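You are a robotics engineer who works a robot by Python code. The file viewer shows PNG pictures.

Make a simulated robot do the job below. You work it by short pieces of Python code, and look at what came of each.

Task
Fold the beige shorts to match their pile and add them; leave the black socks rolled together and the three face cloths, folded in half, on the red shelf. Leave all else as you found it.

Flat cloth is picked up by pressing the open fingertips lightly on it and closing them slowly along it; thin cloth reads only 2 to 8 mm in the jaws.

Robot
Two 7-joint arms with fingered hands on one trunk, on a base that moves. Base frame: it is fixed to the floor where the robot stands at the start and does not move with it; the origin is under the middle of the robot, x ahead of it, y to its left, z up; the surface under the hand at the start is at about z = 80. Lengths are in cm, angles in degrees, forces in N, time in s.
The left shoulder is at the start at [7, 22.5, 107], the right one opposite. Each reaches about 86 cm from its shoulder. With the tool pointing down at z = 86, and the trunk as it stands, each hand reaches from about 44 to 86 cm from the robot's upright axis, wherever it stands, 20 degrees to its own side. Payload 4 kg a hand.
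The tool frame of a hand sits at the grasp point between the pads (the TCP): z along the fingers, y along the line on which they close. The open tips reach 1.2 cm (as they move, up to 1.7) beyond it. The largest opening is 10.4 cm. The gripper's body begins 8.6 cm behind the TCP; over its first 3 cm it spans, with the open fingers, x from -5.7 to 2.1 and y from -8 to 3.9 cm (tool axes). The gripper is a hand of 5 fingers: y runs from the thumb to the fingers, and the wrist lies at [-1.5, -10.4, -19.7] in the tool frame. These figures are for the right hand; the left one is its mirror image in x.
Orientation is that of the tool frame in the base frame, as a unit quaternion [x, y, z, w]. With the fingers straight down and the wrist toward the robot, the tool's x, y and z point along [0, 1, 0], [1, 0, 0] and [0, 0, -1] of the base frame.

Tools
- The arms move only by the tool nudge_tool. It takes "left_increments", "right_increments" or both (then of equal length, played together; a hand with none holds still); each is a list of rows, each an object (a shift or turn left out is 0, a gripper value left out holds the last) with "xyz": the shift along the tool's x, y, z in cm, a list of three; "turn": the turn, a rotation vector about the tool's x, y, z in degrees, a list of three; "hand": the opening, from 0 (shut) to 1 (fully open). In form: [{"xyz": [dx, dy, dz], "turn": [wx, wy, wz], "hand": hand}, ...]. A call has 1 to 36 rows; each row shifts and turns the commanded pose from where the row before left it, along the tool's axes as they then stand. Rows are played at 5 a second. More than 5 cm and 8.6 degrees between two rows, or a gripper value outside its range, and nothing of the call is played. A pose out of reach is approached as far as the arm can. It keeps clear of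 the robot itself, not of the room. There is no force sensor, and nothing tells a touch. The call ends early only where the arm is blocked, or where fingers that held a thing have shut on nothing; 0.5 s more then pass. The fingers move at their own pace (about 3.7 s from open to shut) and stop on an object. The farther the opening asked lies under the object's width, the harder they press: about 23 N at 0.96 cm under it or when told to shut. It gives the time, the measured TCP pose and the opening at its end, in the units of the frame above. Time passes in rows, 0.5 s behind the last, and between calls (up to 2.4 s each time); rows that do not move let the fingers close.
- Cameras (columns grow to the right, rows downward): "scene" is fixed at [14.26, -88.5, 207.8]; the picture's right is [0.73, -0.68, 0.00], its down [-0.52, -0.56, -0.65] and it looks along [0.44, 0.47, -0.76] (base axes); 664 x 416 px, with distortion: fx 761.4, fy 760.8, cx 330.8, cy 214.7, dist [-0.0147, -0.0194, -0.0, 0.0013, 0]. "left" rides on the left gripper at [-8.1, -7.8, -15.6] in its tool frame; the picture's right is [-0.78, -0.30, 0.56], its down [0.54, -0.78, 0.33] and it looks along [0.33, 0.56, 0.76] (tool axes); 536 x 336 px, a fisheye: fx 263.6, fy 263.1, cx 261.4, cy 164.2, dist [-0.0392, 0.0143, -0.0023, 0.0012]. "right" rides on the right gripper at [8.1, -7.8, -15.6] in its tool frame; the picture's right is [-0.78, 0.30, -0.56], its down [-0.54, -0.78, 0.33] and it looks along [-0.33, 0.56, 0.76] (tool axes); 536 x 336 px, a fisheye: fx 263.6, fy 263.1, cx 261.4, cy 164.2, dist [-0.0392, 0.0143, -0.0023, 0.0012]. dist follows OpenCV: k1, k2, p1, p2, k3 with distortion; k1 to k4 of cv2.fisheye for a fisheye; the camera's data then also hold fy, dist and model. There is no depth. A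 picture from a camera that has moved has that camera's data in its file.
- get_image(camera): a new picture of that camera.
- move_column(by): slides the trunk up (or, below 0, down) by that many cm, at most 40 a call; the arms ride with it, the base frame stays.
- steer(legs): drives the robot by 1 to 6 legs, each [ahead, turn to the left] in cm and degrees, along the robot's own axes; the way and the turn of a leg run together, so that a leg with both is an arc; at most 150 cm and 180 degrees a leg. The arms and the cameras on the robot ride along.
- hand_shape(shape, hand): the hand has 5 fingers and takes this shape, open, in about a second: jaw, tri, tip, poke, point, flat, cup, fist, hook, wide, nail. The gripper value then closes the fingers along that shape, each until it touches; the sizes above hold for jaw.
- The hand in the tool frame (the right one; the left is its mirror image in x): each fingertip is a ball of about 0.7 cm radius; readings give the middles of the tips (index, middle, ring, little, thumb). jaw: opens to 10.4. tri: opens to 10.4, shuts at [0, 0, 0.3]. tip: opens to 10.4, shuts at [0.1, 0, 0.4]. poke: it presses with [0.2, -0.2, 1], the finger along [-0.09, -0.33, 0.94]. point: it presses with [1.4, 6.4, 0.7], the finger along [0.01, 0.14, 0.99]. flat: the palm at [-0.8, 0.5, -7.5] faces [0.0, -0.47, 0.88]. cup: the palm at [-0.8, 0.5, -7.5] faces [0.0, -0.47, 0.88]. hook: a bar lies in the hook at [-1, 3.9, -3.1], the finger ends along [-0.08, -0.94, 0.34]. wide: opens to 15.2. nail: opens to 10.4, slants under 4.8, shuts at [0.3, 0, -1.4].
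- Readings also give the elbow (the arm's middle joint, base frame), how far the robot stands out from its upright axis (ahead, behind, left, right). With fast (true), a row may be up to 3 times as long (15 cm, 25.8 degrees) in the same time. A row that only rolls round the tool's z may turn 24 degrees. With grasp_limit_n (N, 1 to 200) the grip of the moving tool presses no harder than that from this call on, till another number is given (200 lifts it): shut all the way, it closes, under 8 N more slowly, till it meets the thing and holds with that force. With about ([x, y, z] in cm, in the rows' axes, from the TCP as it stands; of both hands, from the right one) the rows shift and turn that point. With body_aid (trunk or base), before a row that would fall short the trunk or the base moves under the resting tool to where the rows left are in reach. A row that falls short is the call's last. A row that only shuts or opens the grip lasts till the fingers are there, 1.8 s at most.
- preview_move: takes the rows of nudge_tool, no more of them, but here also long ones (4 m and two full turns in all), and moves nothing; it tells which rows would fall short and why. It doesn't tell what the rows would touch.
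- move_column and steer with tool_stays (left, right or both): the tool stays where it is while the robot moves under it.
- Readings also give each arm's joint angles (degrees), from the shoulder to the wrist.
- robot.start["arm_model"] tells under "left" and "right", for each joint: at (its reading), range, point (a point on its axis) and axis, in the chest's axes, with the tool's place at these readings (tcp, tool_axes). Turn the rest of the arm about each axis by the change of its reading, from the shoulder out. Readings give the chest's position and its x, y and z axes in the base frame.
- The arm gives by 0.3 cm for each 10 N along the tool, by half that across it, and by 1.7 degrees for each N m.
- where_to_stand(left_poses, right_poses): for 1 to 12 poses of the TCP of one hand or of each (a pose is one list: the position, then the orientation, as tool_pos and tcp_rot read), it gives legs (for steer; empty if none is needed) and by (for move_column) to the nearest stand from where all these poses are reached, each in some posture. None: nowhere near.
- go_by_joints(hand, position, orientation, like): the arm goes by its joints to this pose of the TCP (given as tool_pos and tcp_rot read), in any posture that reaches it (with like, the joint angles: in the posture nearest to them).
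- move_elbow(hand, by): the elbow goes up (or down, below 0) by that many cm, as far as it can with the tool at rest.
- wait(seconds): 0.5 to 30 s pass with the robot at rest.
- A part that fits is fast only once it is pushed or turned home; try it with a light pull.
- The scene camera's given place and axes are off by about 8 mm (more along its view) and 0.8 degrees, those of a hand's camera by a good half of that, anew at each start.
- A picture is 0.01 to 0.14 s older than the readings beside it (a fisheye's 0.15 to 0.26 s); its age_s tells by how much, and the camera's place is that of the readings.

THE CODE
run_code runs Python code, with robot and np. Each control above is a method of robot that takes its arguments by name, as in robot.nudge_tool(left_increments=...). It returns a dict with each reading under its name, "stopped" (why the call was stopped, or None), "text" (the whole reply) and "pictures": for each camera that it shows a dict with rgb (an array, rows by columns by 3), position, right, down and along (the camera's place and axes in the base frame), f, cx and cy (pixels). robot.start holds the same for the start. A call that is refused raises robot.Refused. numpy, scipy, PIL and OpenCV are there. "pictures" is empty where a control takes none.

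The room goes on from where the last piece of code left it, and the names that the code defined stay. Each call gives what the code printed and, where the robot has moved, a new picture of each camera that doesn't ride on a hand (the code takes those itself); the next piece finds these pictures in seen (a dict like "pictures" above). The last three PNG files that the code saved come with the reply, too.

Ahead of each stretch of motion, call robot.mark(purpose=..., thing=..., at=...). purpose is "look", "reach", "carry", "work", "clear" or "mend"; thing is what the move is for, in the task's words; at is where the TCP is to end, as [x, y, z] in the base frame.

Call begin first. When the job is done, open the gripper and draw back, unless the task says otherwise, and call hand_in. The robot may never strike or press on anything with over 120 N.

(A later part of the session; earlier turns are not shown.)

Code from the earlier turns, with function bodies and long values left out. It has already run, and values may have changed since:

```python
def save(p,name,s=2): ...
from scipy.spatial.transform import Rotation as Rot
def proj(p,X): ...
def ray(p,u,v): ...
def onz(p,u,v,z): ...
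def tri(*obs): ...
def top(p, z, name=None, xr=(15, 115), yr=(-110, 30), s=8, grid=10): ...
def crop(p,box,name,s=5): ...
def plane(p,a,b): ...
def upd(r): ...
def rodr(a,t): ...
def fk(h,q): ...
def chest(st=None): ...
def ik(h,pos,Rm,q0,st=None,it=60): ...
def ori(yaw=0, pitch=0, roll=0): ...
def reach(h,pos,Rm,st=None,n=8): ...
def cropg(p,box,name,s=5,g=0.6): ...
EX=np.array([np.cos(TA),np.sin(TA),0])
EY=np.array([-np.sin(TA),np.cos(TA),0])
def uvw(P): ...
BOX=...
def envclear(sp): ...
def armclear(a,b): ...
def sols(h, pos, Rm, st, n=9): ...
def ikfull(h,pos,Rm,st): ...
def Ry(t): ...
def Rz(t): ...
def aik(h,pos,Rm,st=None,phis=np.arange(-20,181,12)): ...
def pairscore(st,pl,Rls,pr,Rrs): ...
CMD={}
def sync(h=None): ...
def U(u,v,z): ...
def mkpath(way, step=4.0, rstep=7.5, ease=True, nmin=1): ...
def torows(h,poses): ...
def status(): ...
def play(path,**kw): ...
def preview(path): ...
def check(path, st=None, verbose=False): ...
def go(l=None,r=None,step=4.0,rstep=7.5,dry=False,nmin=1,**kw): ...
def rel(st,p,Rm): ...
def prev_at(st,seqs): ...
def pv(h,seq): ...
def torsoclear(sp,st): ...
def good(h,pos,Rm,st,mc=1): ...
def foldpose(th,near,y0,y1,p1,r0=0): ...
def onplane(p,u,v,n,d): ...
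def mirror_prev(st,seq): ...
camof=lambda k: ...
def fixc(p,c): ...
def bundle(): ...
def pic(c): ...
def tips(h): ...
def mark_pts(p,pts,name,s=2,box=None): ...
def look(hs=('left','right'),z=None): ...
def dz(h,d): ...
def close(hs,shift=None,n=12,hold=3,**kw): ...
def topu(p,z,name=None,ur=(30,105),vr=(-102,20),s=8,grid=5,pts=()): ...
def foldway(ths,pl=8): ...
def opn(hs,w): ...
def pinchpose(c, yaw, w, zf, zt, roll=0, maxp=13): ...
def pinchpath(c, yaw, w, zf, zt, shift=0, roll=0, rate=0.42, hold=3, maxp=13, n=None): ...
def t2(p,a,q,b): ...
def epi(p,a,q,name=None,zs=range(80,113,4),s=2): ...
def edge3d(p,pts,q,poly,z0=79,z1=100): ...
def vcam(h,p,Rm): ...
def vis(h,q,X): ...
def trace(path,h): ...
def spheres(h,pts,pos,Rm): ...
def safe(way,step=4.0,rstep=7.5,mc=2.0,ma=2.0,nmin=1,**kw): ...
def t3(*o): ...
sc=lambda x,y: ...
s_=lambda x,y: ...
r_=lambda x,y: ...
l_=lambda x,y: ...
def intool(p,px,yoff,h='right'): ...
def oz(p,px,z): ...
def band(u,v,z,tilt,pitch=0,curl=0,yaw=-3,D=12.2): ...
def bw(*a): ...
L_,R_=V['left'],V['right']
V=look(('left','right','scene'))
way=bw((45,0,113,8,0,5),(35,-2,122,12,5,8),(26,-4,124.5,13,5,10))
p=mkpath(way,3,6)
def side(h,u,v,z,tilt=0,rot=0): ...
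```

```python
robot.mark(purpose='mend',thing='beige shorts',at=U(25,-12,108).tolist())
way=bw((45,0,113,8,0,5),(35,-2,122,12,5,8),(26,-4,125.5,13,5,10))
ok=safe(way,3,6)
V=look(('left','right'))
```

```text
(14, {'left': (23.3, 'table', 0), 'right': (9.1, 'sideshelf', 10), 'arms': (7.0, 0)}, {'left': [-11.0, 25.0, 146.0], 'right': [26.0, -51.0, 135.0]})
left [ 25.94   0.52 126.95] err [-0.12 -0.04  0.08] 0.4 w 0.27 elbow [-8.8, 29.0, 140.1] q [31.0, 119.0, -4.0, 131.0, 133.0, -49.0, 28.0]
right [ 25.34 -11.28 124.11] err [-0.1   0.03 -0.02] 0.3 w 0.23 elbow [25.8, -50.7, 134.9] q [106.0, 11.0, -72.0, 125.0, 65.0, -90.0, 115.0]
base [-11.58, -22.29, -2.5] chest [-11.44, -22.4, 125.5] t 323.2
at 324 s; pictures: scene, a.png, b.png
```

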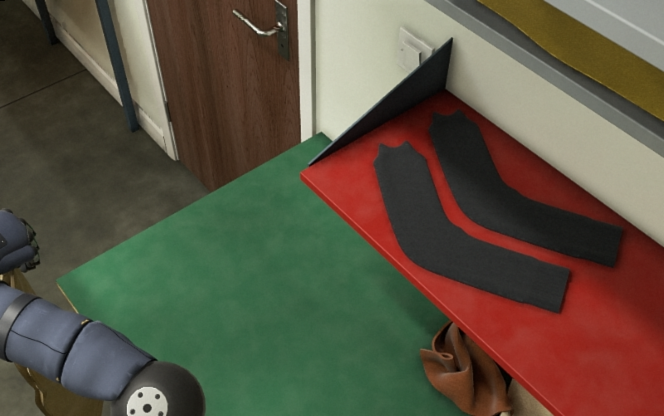

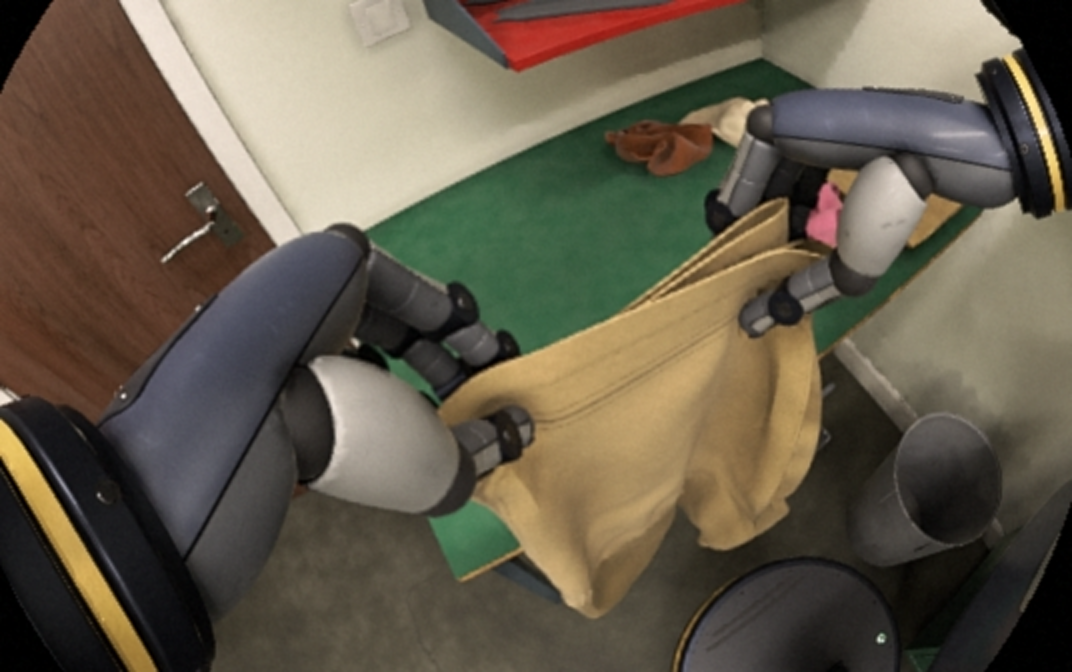

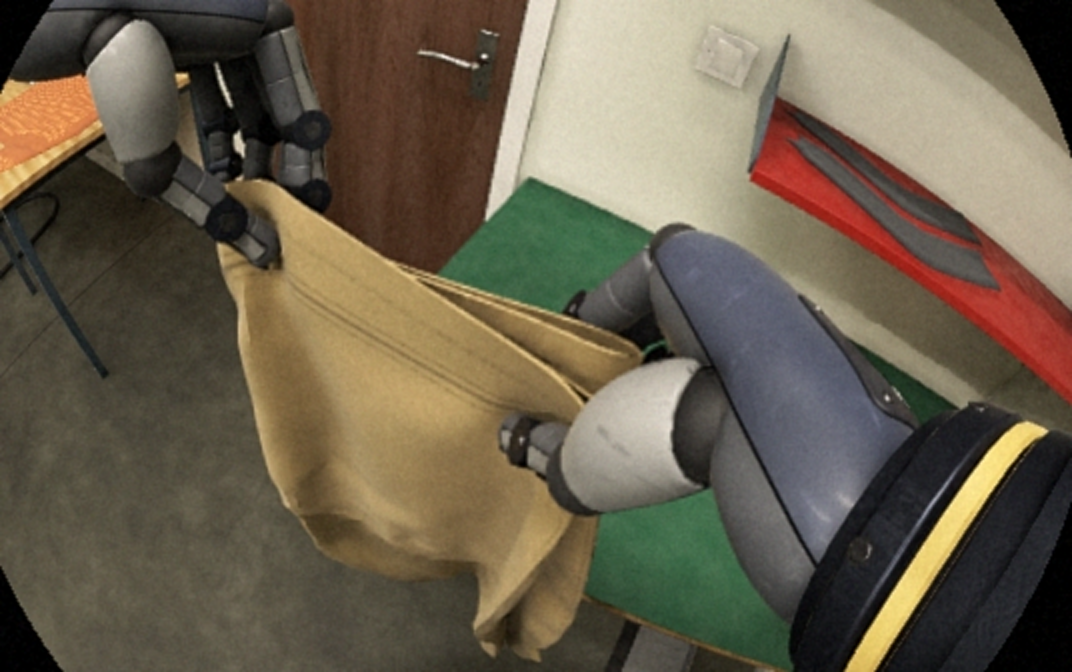

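```python
robot.mark(purpose='work',thing='beige shorts',at=U(50,-16.5,86).tolist())
r=upd(robot.move_column(by=-14)); sync(); status()
way=bw((27,-12,98,13,2,10),(30,-16,89,12,-2,8),(38,-16.5,87,6,-8,4),(49.5,-16.5,86,0,-15,0))
ok=safe(way,2.5,6)
V=look(('left','right','scene'))
```

```text
left [ 26.     0.5  112.99] err [0. 0. 0.] 0.0 w 0.27 elbow [-8.7, 28.9, 126.2] q [30.0, 119.0, -4.0, 130.0, 133.0, -49.0, 28.0]
right [ 25.38 -11.3  110.23] err [0. 0. 0.] 0.0 w 0.23 elbow [25.8, -50.7, 121.0] q [106.0, 11.0, -72.0, 125.0, 65.0, -90.0, 114.0]
base [-11.58, -22.29, -2.5] chest [-11.48, -22.42, 111.5] t 326.3
(20, {'left': (6.0, 'table', 19), 'right': (7.6, 'table', 17), 'arms': (5.8, 19), 'left_unreach': (1.6, 19)}, {'left': [23.0, 16.0, 122.0], 'right': [25.0, -57.0, 110.0]})
NOT PLAYED left hand would fall short: row 7 (row 7: joint 4 at its end (1 is at the shoulder); short by 1.3 cm and 0.0 degrees; another posture of the arm reaches the last pose; with body_aid the robot looks for a place from which the rows are in reach)
left fingertips at the last pose, as now bent (base frame): [[49.9, -14.1, 85.6], [49.4, -12.5, 84.7], [48.7, -10.9, 84.1], [49.0, -9.0, 84.1], [48.5, -13.3
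at 328 s; pictures: scene, a.png, b.png, c.png
```

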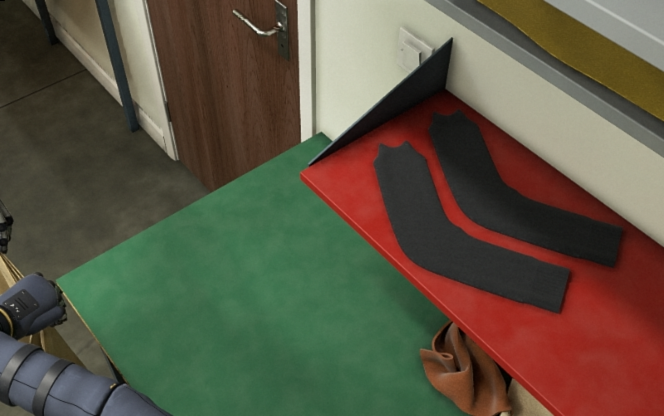

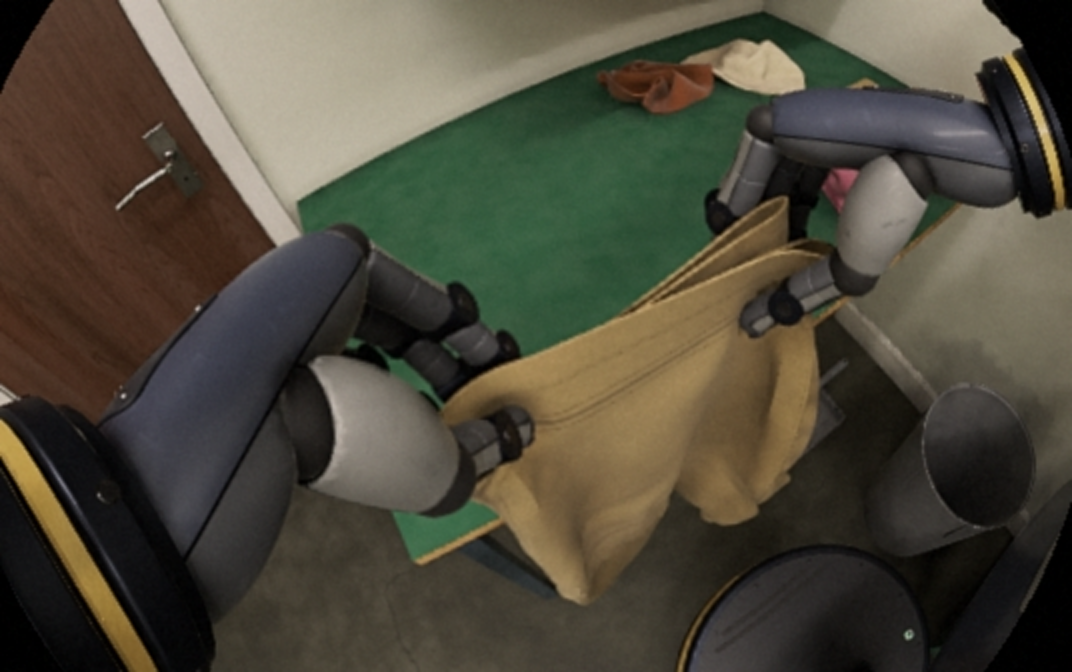

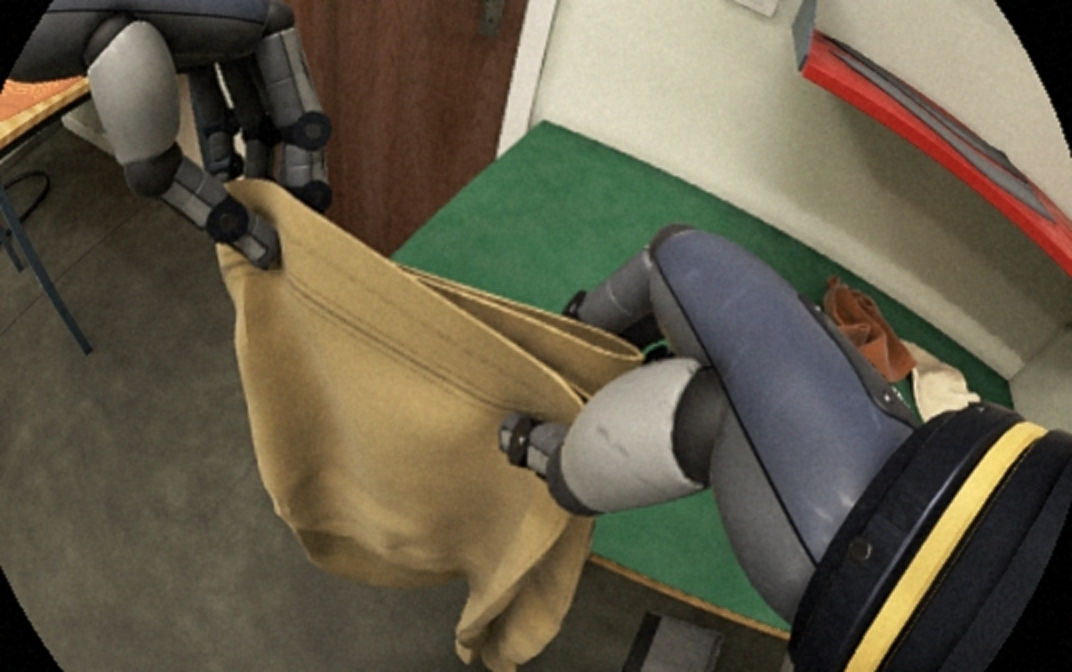

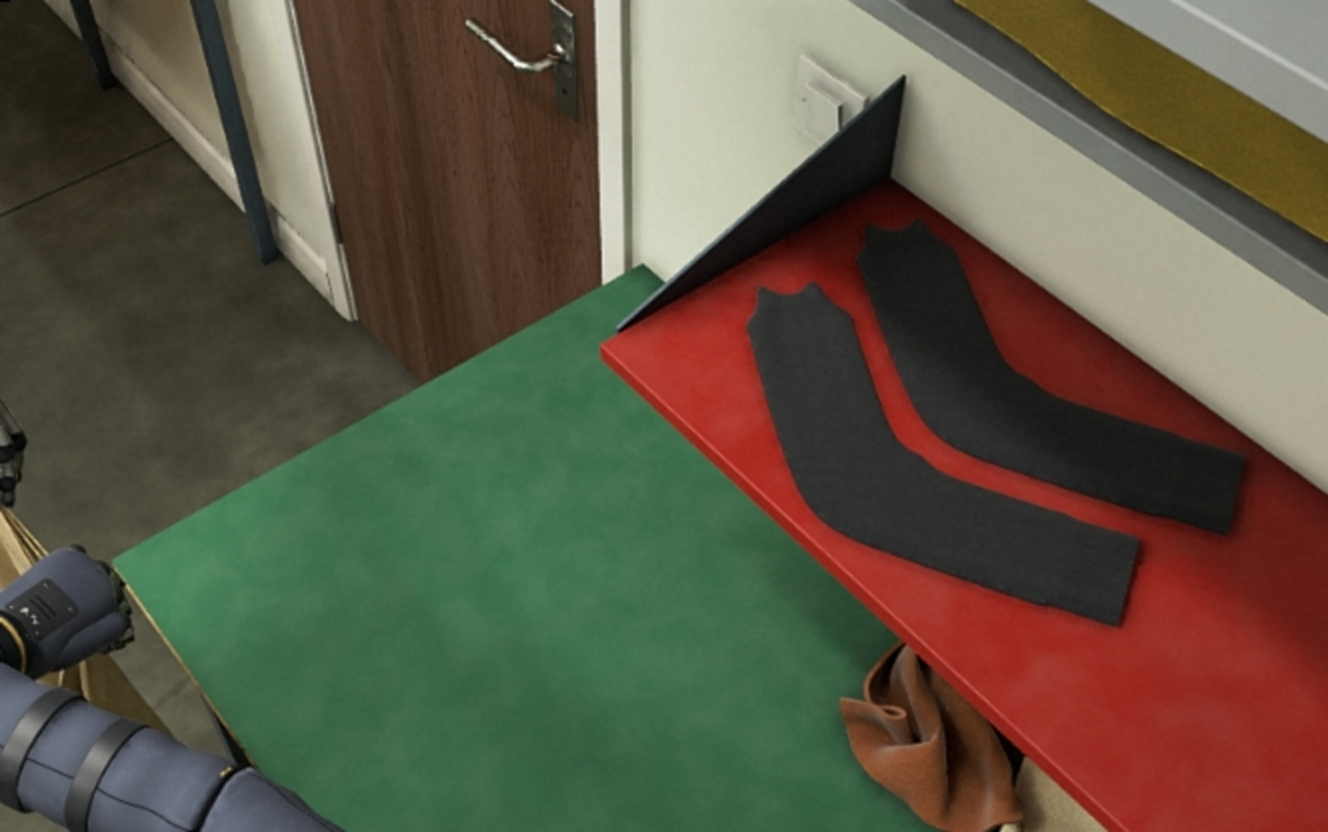

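```python
r=upd(robot.move_elbow(hand='left',by=-20)); print(r['stopped']); status()
way=bw((30,-9,98,13,0,10),(32,-14,89.5,12,-4,8),(39,-16.5,87,6,-9,4),(49.5,-16.5,86,0,-15,0))
ok=safe(way,2.5,6)
V=look(('left','right','scene'))
```

```text
None
left [ 25.99   0.52 112.91] err [-0.01  0.02 -0.08] 0.2 w 0.27 elbow [-0.2, 32.6, 114.0] q [-24.0, 92.0, 65.0, 131.0, 113.0, -74.0, 46.0]
right [ 25.4  -11.28 110.15] err [ 0.02  0.02 -0.08] 0.0 w 0.23 elbow [25.8, -50.7, 121.0] q [106.0, 11.0, -72.0, 125.0, 65.0, -90.0, 114.0]
base [-11.58, -22.29, -2.5] chest [-11.46, -22.4, 111.53] t 334.0
(19, {'left': (6.0, 'table', 18), 'right': (7.6, 'table', 16), 'arms': (5.8, 18), 'left_unreach': (0.7, 18)}, {'left': [23.0, 16.0, 122.0], 'right': [25.0, -57.0, 110.0]})
left [ 48.67 -13.13  85.96] err [-0.2  -0.11 -0.04] 0.4 w 0.27 elbow [23.6, 15.9, 121.3] q [-66.0, 146.0, 36.0, 91.0, 142.0, -14.0, 31.0]
right [ 48.15 -25.05  85.95] err [-0.08  0.15 -0.05] 0.3 w 0.2 elbow [25.5, -56.7, 109.3] q [86.0, 22.0, -93.0, 84.0, 71.0, -66.0, 73.0]
base [-11.58, -22.29, -2.5] chest [-11.54, -22.4, 111.52] t 338.7
at 340 s; pictures: scene, a.png, b.png, c.png
```

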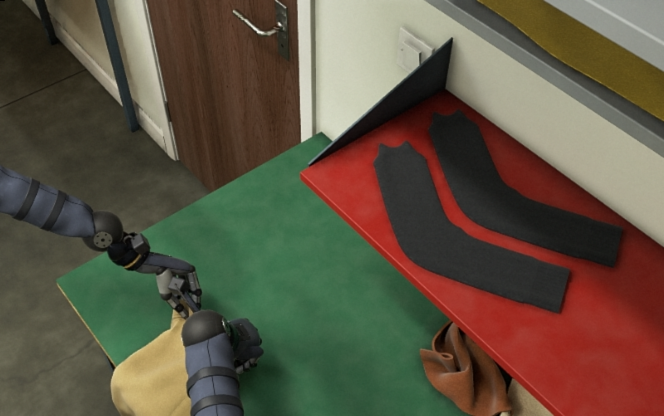

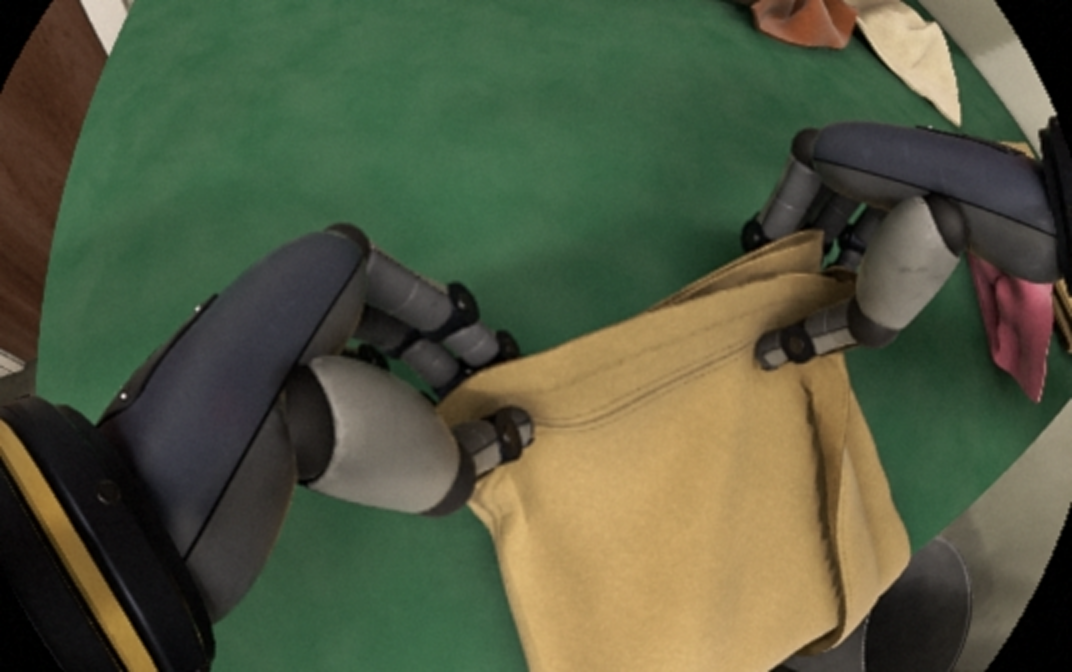

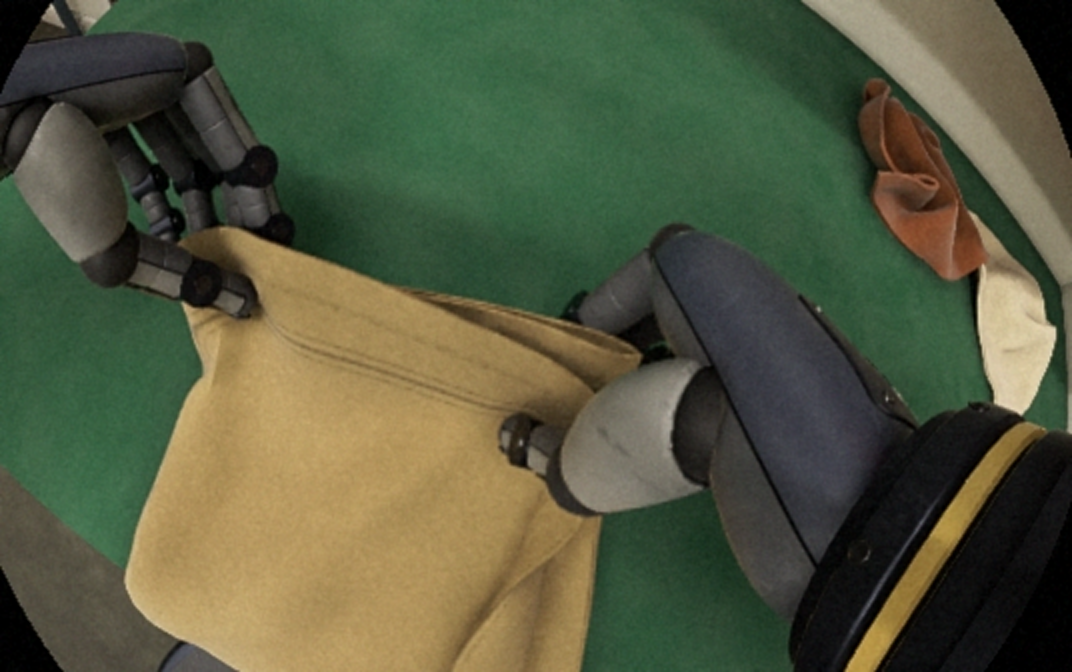

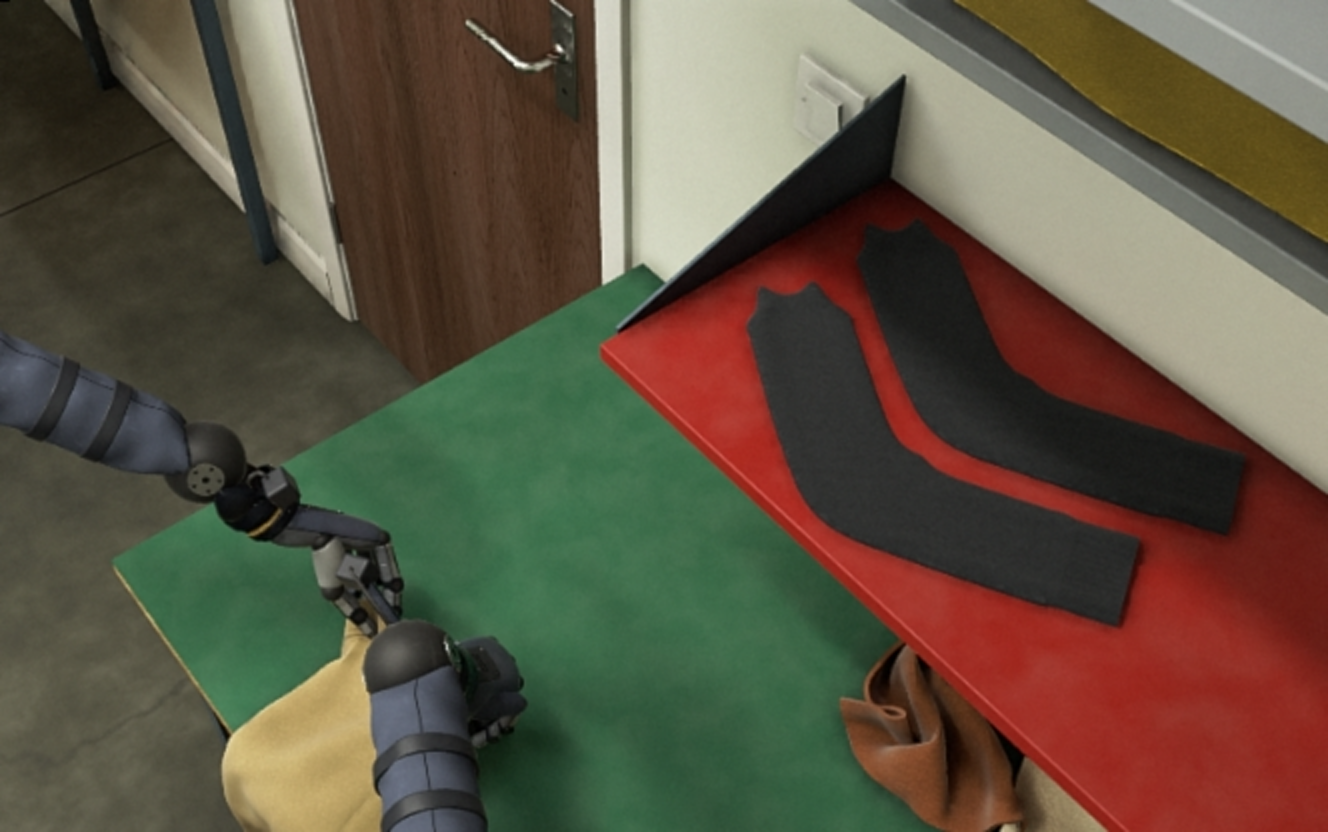

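```python
topu(V['left'],81.5,'a.png',(25,60),(-45,0),20); topu(V['right'],81.5,'b.png',(25,60),(-45,0),20); cropg(V['left'],(360,150,480,336),'c.png',6,0.9)
```

```text
at 340 s; pictures: a.png, b.png, c.png
```

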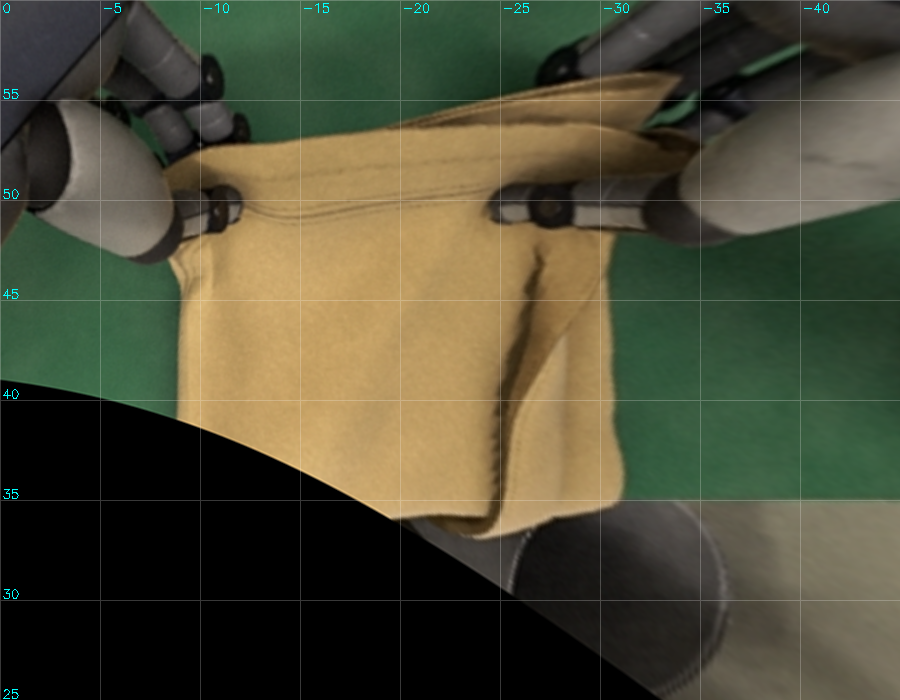

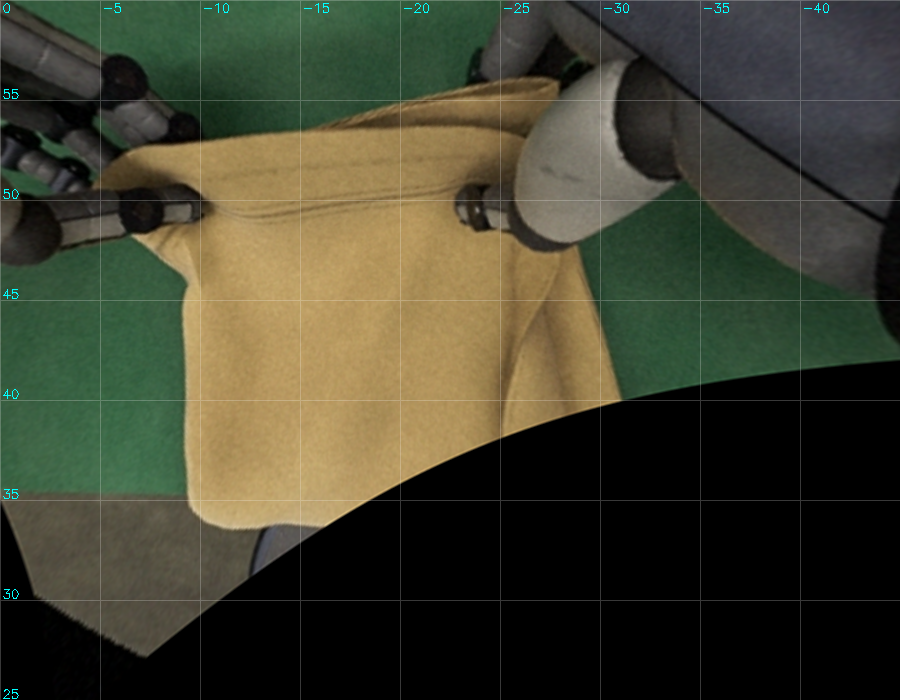

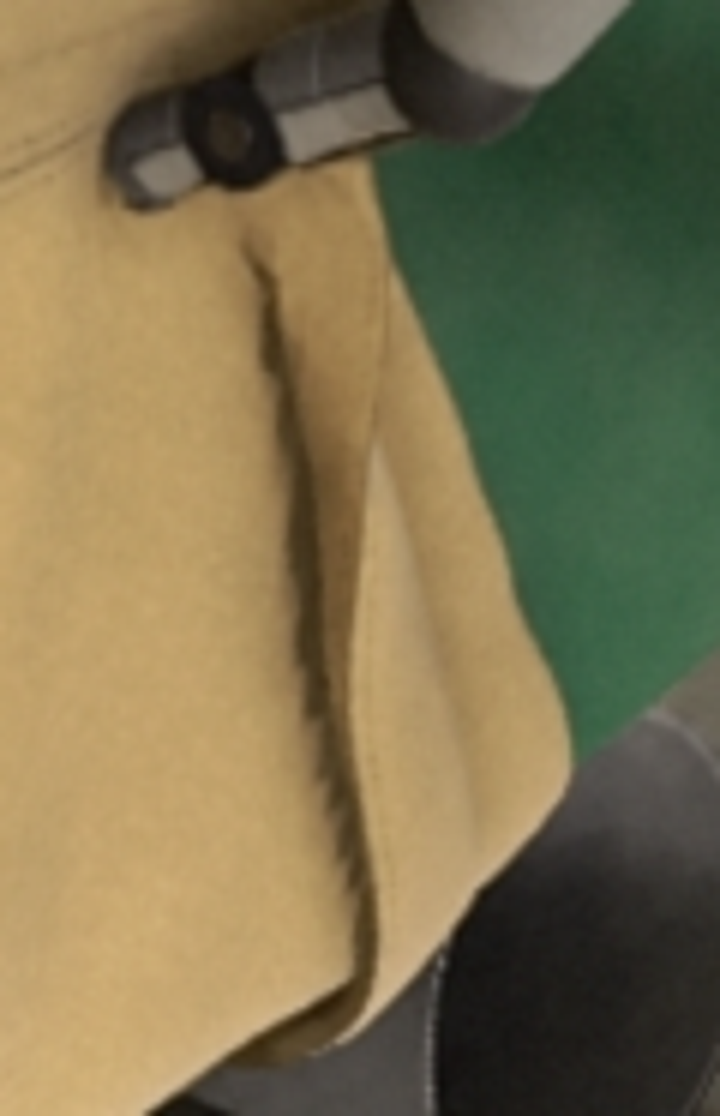

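```python
PL,RL,_=CMD['left']
w1=[(PL,RL,3.5),(PL-RL[:,2]*7.5,RL,4.5),(U(33,3,95),ori(-3,-5,-55),6),(U(24,5,86),ori(-3,0,-80),7),(U(27,2,74.5),ori(-3,0,-90),7)]
p=mkpath({'left':w1},3.5,7); print(check(p)); print(preview(p)[:400])
print(BOX)
```

```text
(17, {'left': (3.0, 'table', 15), 'right': (7.6, 'table', 0), 'arms': (6.7, 0)}, {'left': [-11.0, 15.0, 83.0], 'right': [25.0, -57.0, 109.0]})
every row is in reach
left fingertips at the last pose, as now bent (base frame): [[28.2, -0.1, 75.2], [27.9, 0.0, 73.3], [27.3, 0.4, 71.6], [27.6, 1.6, 70.1], [26.7, 0.5, 74.6]]
{'table': ([33.8, -101, 77], [104, 17, 80]), 'red': ([70.5, -101, 114.8], [104, -18.5, 117]), 'upper': ([70.5, -101, 158], [104, -18.5, 161]), 'back': ([104, -200, 0], [200, 200, 300]), 'side': ([-200, -200, 0], [200, -100.5, 300]), 'sideshelf': ([-90, -101, 125.5], [21.5, -64, 200])}
at 343 s; pictures: scene
```

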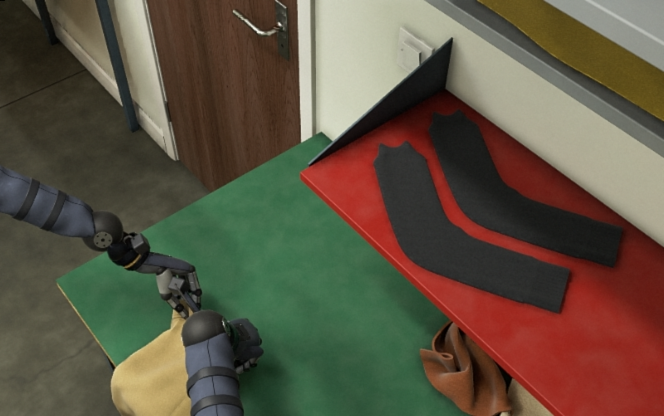

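```python
robot.mark(purpose='reach',thing='beige shorts',at=U(32,-11,74.3).tolist())
w1=[(PL,RL,3.5),(PL-RL[:,2]*7.5,RL,4.5),(U(33,3,95),ori(-3,-5,-55),6),(U(24,4,86),ori(-3,0,-80),7),(U(26,0,74.3),ori(-3,0,-90),7)]
opn(['left'],3.5)
ok=safe({'left':w1[1:]},3.5,7)
V=look(('left','right','scene'))
```

```text
(17, {'left': (3.7, 'table', 15), 'right': (7.6, 'table', 0), 'arms': (6.7, 0)}, {'left': [-12.0, 15.0, 83.0], 'right': [25.0, -57.0, 109.0]})
left [25.9  -1.62 74.15] err [-0.06 -0.24 -0.15] 0.4 w 6.9 elbow [-12.1, 16.1, 84.2] q [-22.0, 29.0, 6.0, 91.0, 132.0, -61.0, -21.0]
right [ 48.14 -25.11  85.94] err [-0.09  0.09 -0.06] 0.4 w 0.2 elbow [25.4, -56.8, 109.3] q [86.0, 22.0, -92.0, 84.0, 71.0, -65.0, 73.0]
base [-11.58, -22.29, -2.5] chest [-11.54, -22.42, 111.61] t 348.5
at 349 s; pictures: scene, a.png, b.png, c.png
```

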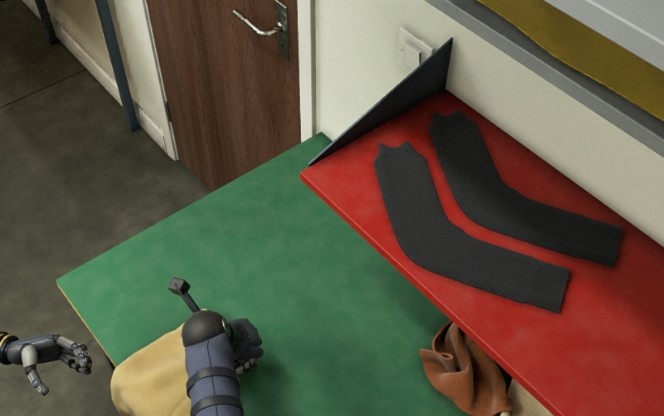

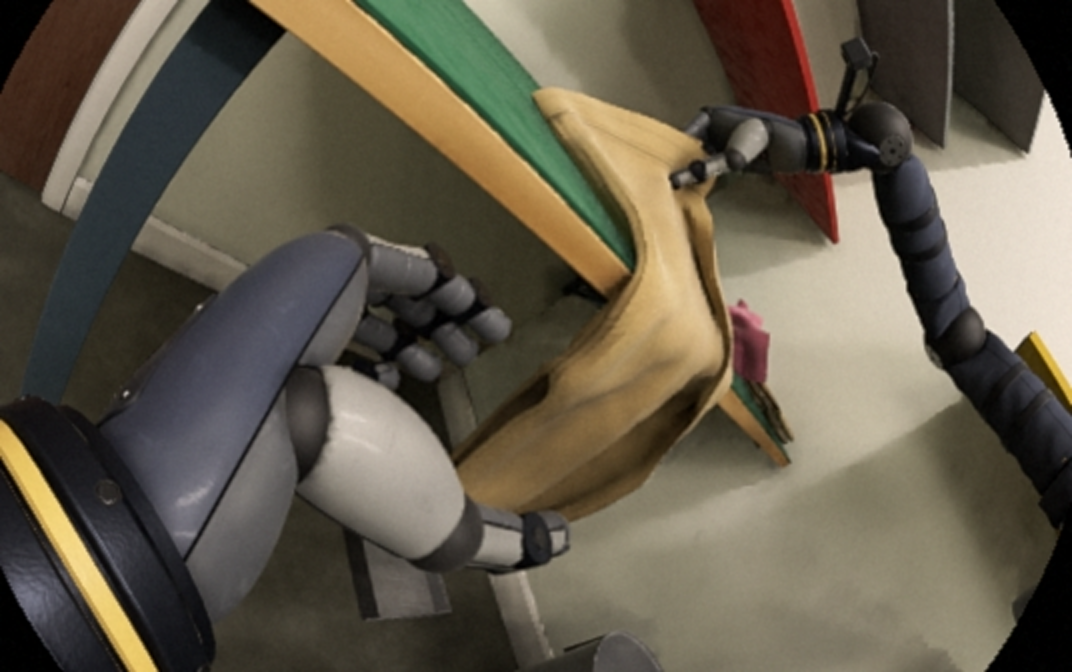

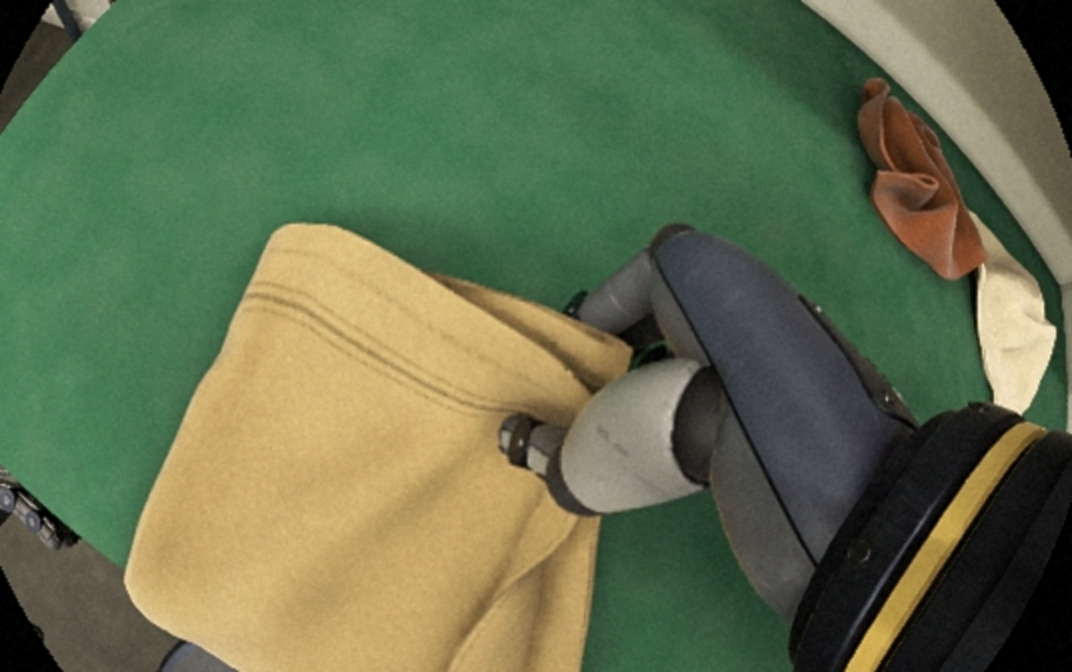

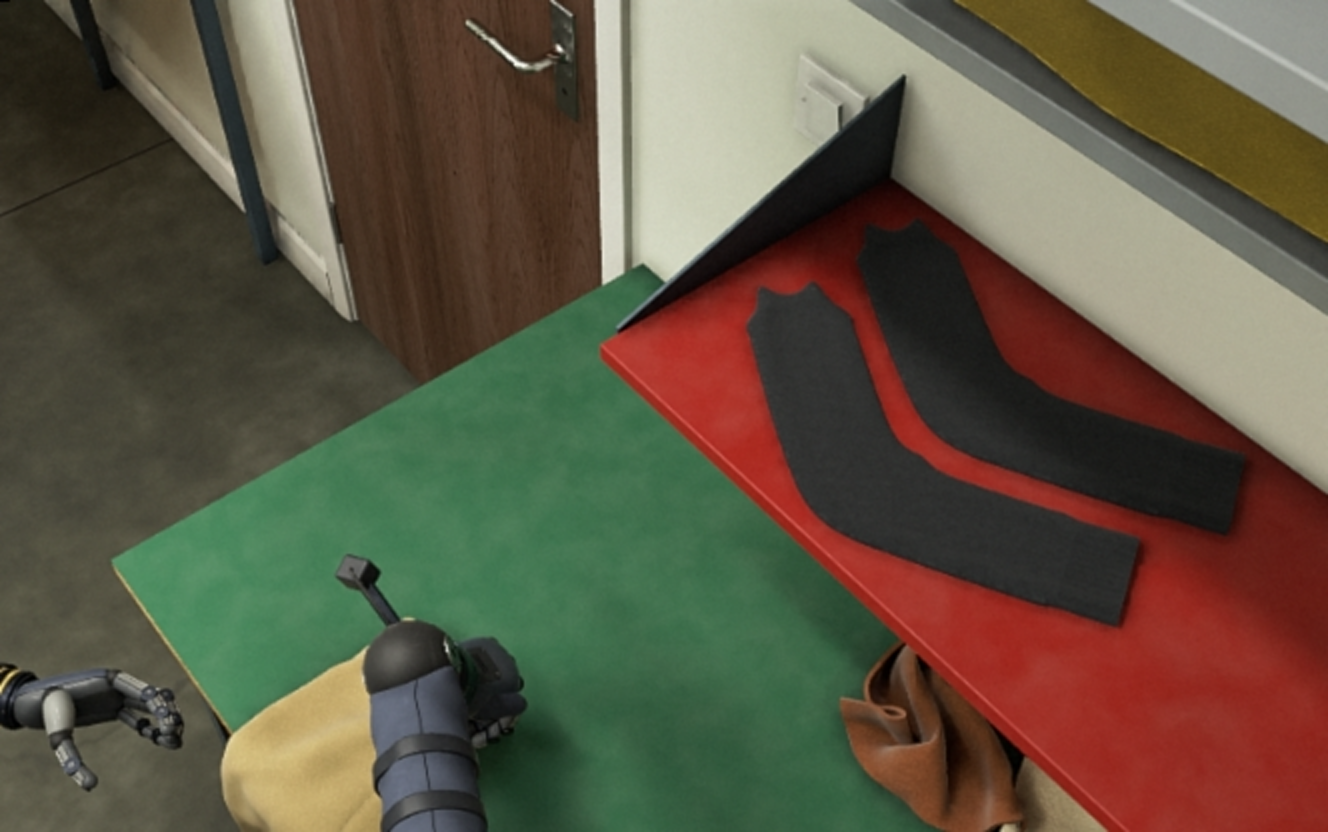

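```python
L_,R_,Sn=V['left'],V['right'],V['scene']
def op(p,px,ax,val):
    n=[EX,EY,np.array([0,0,1.])][ax]
    return uvw(onplane(p,px[0]/2-.25,px[1]/2-.25,n,val)).round(1)
for px in [(355,3),(500,130),(630,268)]: print('top edge',op(L_,px,2,80.05),op(L_,px,0,34.2))
for px in [(252,3),(430,148),(605,296)]: print('low edge',op(L_,px,0,34.2))
for px in [(535,97),(625,215),(635,270),(608,305),(550,372),(500,408),(455,458)]: print('cloth',op(L_,px,1,-9),op(L_,px,1,-8))
print('leg',op(L_,(283,35),1,11.5),op(L_,(283,35),0,36.5))
cropg(L_,(210,120,400,290),'a.png',6,0.8)
```

```text
top edge [30.4 11.9 80. ] [34.2 11.  79.4]
top edge [31.1  5.8 80. ] [34.2  3.7 79.5]
top edge [30.8 -3.4 80. ] [34.2 -8.3 79.5]
low edge [34.2 13.5 77.4]
low edge [34.2  5.  77.2]
low edge [34.2 -9.2 77.4]
cloth [53.4 -9.  80.2] [51.9 -8.  80.3]
cloth [38.  -9.  80.7] [37.2 -8.  80.8]
cloth [34.4 -9.  79.6] [33.7 -8.  79.7]
cloth [33.5 -9.  77.3] [32.8 -8.  77.5]
cloth [31.9 -9.  72.7] [31.3 -8.  73.1]
cloth [31.7 -9.  69. ] [31.1 -8.  69.6]
cloth [30.3 -9.  65. ] [29.8 -8.  65.7]
leg [37.1 11.5 76.3] [36.5 11.6 76.5]
at 349 s; pictures: a.png
```

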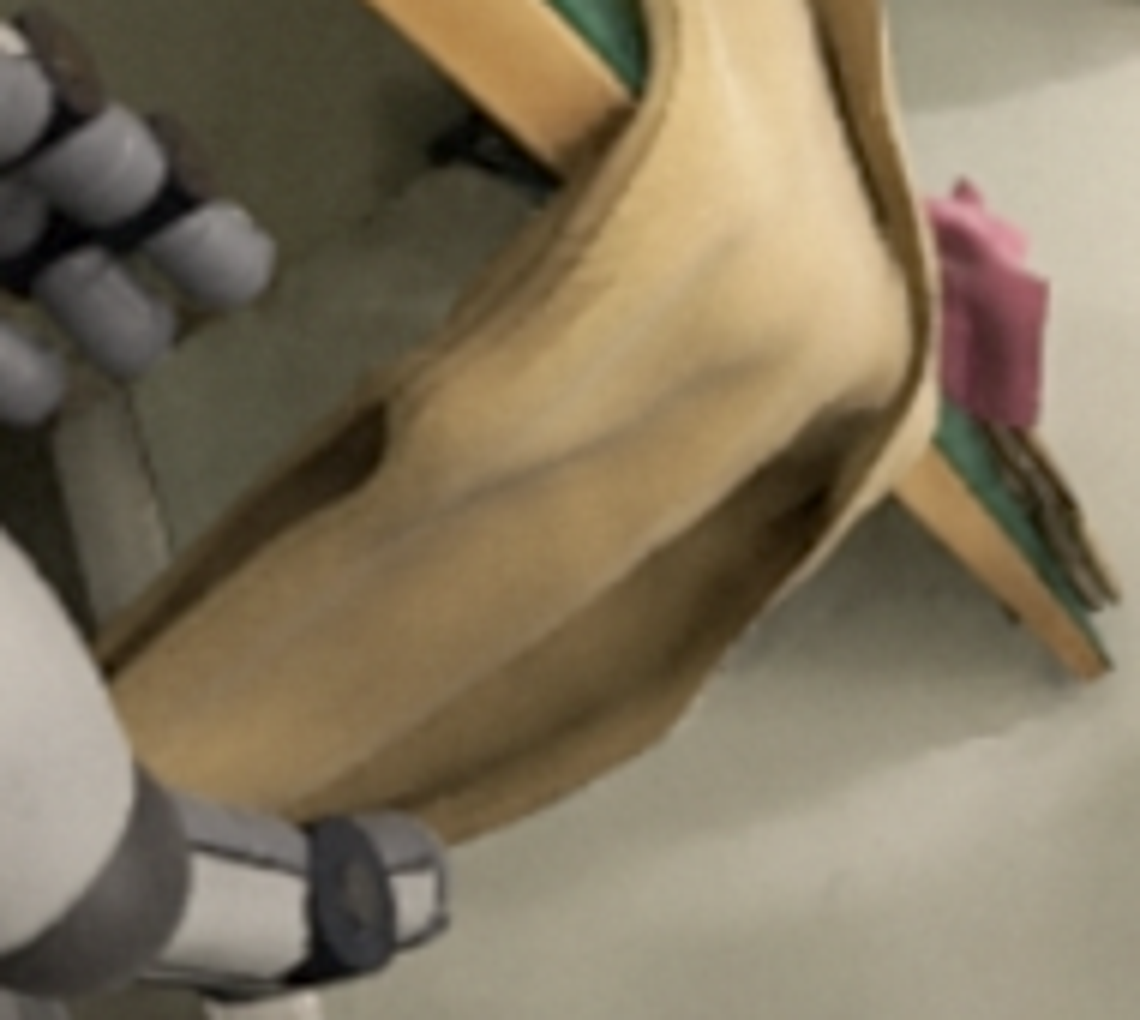

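```python
BOX['table']=([33.9,-101,77.6],[104,17,80])
Rs=ori(-3,0,-90)
ok=safe({'left':[(U(31.5,-3.5,73.3),Rs,6),(U(32.5,-8,73.2),Rs,6),(U(32.5,-13,73.2),Rs,5.5)]},2.5,7,mc=0.5)
V=look(('left',))
```

```text
(8, {'left': (2.5, 'table', 4), 'right': (7.6, 'table', 0), 'arms': (24.6, 7)}, {'left': [-7.0, 11.0, 81.0], 'right': [25.0, -57.0, 109.0]})
left [ 31.69 -14.9   73.15] err [-0.07 -0.19 -0.05] 0.4 w 5.54 elbow [-6.9, 10.4, 80.5] q [-11.0, 19.0, -9.0, 90.0, 120.0, -47.0, -18.0]
right [ 48.15 -25.1   85.94] err [-0.08  0.1  -0.06] 0.4 w 0.2 elbow [25.5, -56.8, 109.2] q [86.0, 22.0, -92.0, 84.0, 71.0, -65.0, 73.0]
base [-11.58, -22.29, -2.5] chest [-11.53, -22.42, 111.57] t 350.5
at 351 s; pictures: scene, a.png
```

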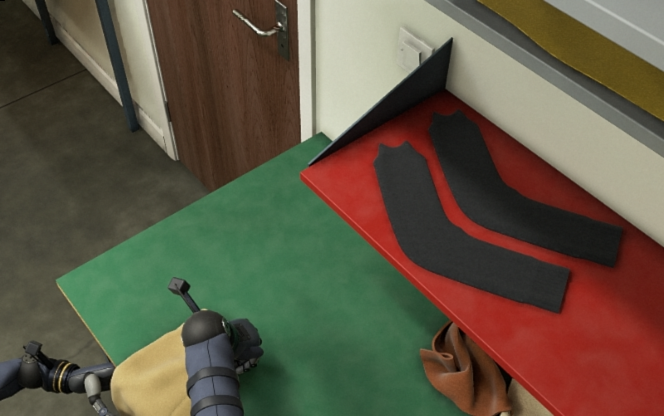

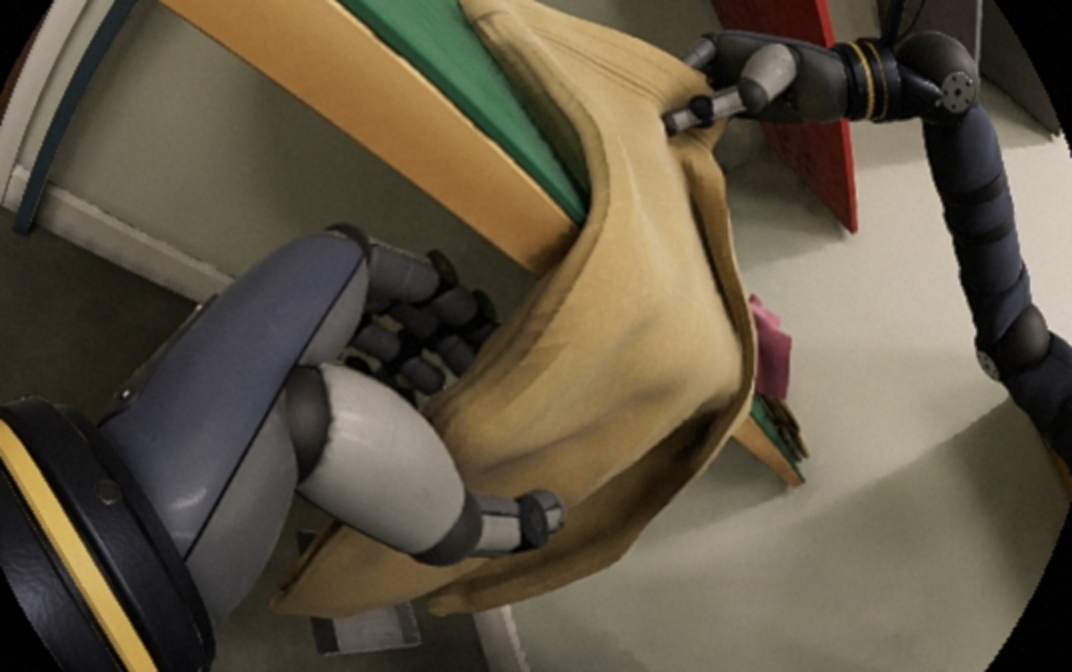

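```python
L2=V['left']
print(t2(L_,(547,372),L2,(428,402)),t2(L_,(632,274),L2,(584,228)), t2(L_,(643,487),L2,(622,560)))
close(['left'],n=9,hold=3); status()
V=look(('left',))
```

```text
(array([ 32.9, -10.2,  72.1]), 0.12) (array([ 35. , -10.1,  79.2]), 0.02) (array([ 28. , -26.8,  69.6]), 0.06)
left [ 31.7  -14.85  73.14] err [-0.06 -0.14 -0.06] 0.4 w 1.09 elbow [-6.9, 10.5, 80.5] q [-11.0, 19.0, -9.0, 90.0, 120.0, -47.0, -18.0]
right [ 48.16 -25.11  85.93] err [-0.07  0.09 -0.07] 0.4 w 0.2 elbow [25.4, -56.8, 109.2] q [86.0, 22.0, -92.0, 84.0, 71.0, -65.0, 73.0]
base [-11.58, -22.29, -2.5] chest [-11.52, -22.42, 111.56] t 354.4
at 354 s; pictures: scene, a.png
```

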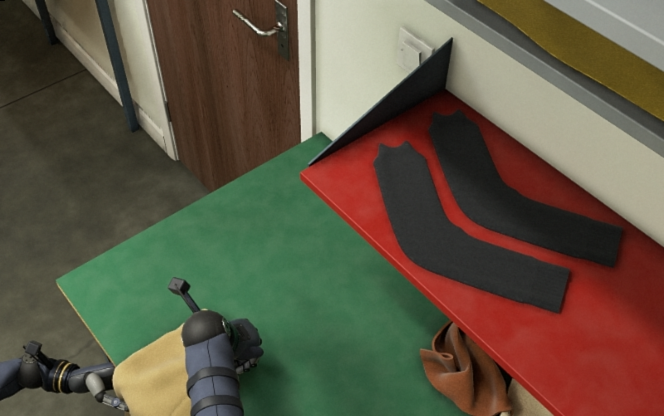

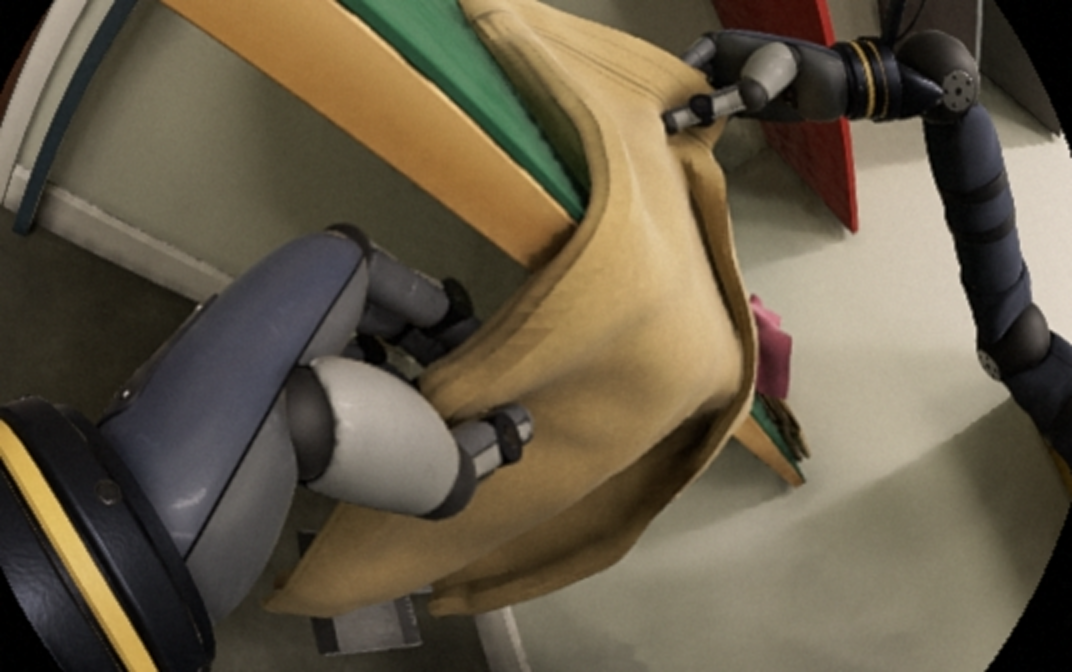

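```python
PR,RR,_=CMD['right']
w1=[(PR-RR[:,2]*7.5,RR,4.5),(U(35,-35,96),ori(-3,-5,45),6),(U(23.5,-42,87),ori(-3,0,80),8),(U(24.5,-42,73.6),ori(-3,0,90),9)]
p=mkpath({'right':w1},3.5,7); print(check(p))
robot.mark(purpose='reach',thing='beige shorts',at=U(32,-31,73.3).tolist())
opn(['right'],3.5)
ok=safe({'right':w1},3.5,7)
V=look(('left','right','scene'))
```

```text
(19, {'left': (2.5, 'table', 0), 'right': (4.9, 'table', 16), 'arms': (26.0, 0), 'right_unreach': (13.4, 18)}, {'left': [-7.0, 11.0, 80.0], 'right': [-9.0, -78.0, 110.0]})
(19, {'left': (2.5, 'table', 0), 'right': (4.9, 'table', 16), 'arms': (26.0, 0), 'right_unreach': (13.4, 18)}, {'left': [-7.0, 11.0, 80.0], 'right': [-9.0, -78.0, 110.0]})
left [ 31.73 -14.78  73.11] err [-0.03 -0.07 -0.09] 0.4 w 1.01 elbow [-6.9, 10.9, 80.5] q [-10.0, 20.0, -10.0, 90.0, 121.0, -46.0, -18.0]
right [ 22.54 -43.24  73.32] err [ 0.31  0.   -0.28] 0.4 w 8.97 elbow [-17.5, -56.5, 82.8] q [-26.0, 20.0, 10.0, 95.0, -56.0, 61.0, 160.0]
base [-11.58, -22.29, -2.5] chest [-11.47, -22.37, 111.48] t 364.6
at 366 s; pictures: scene, a.png, b.png, c.png
```

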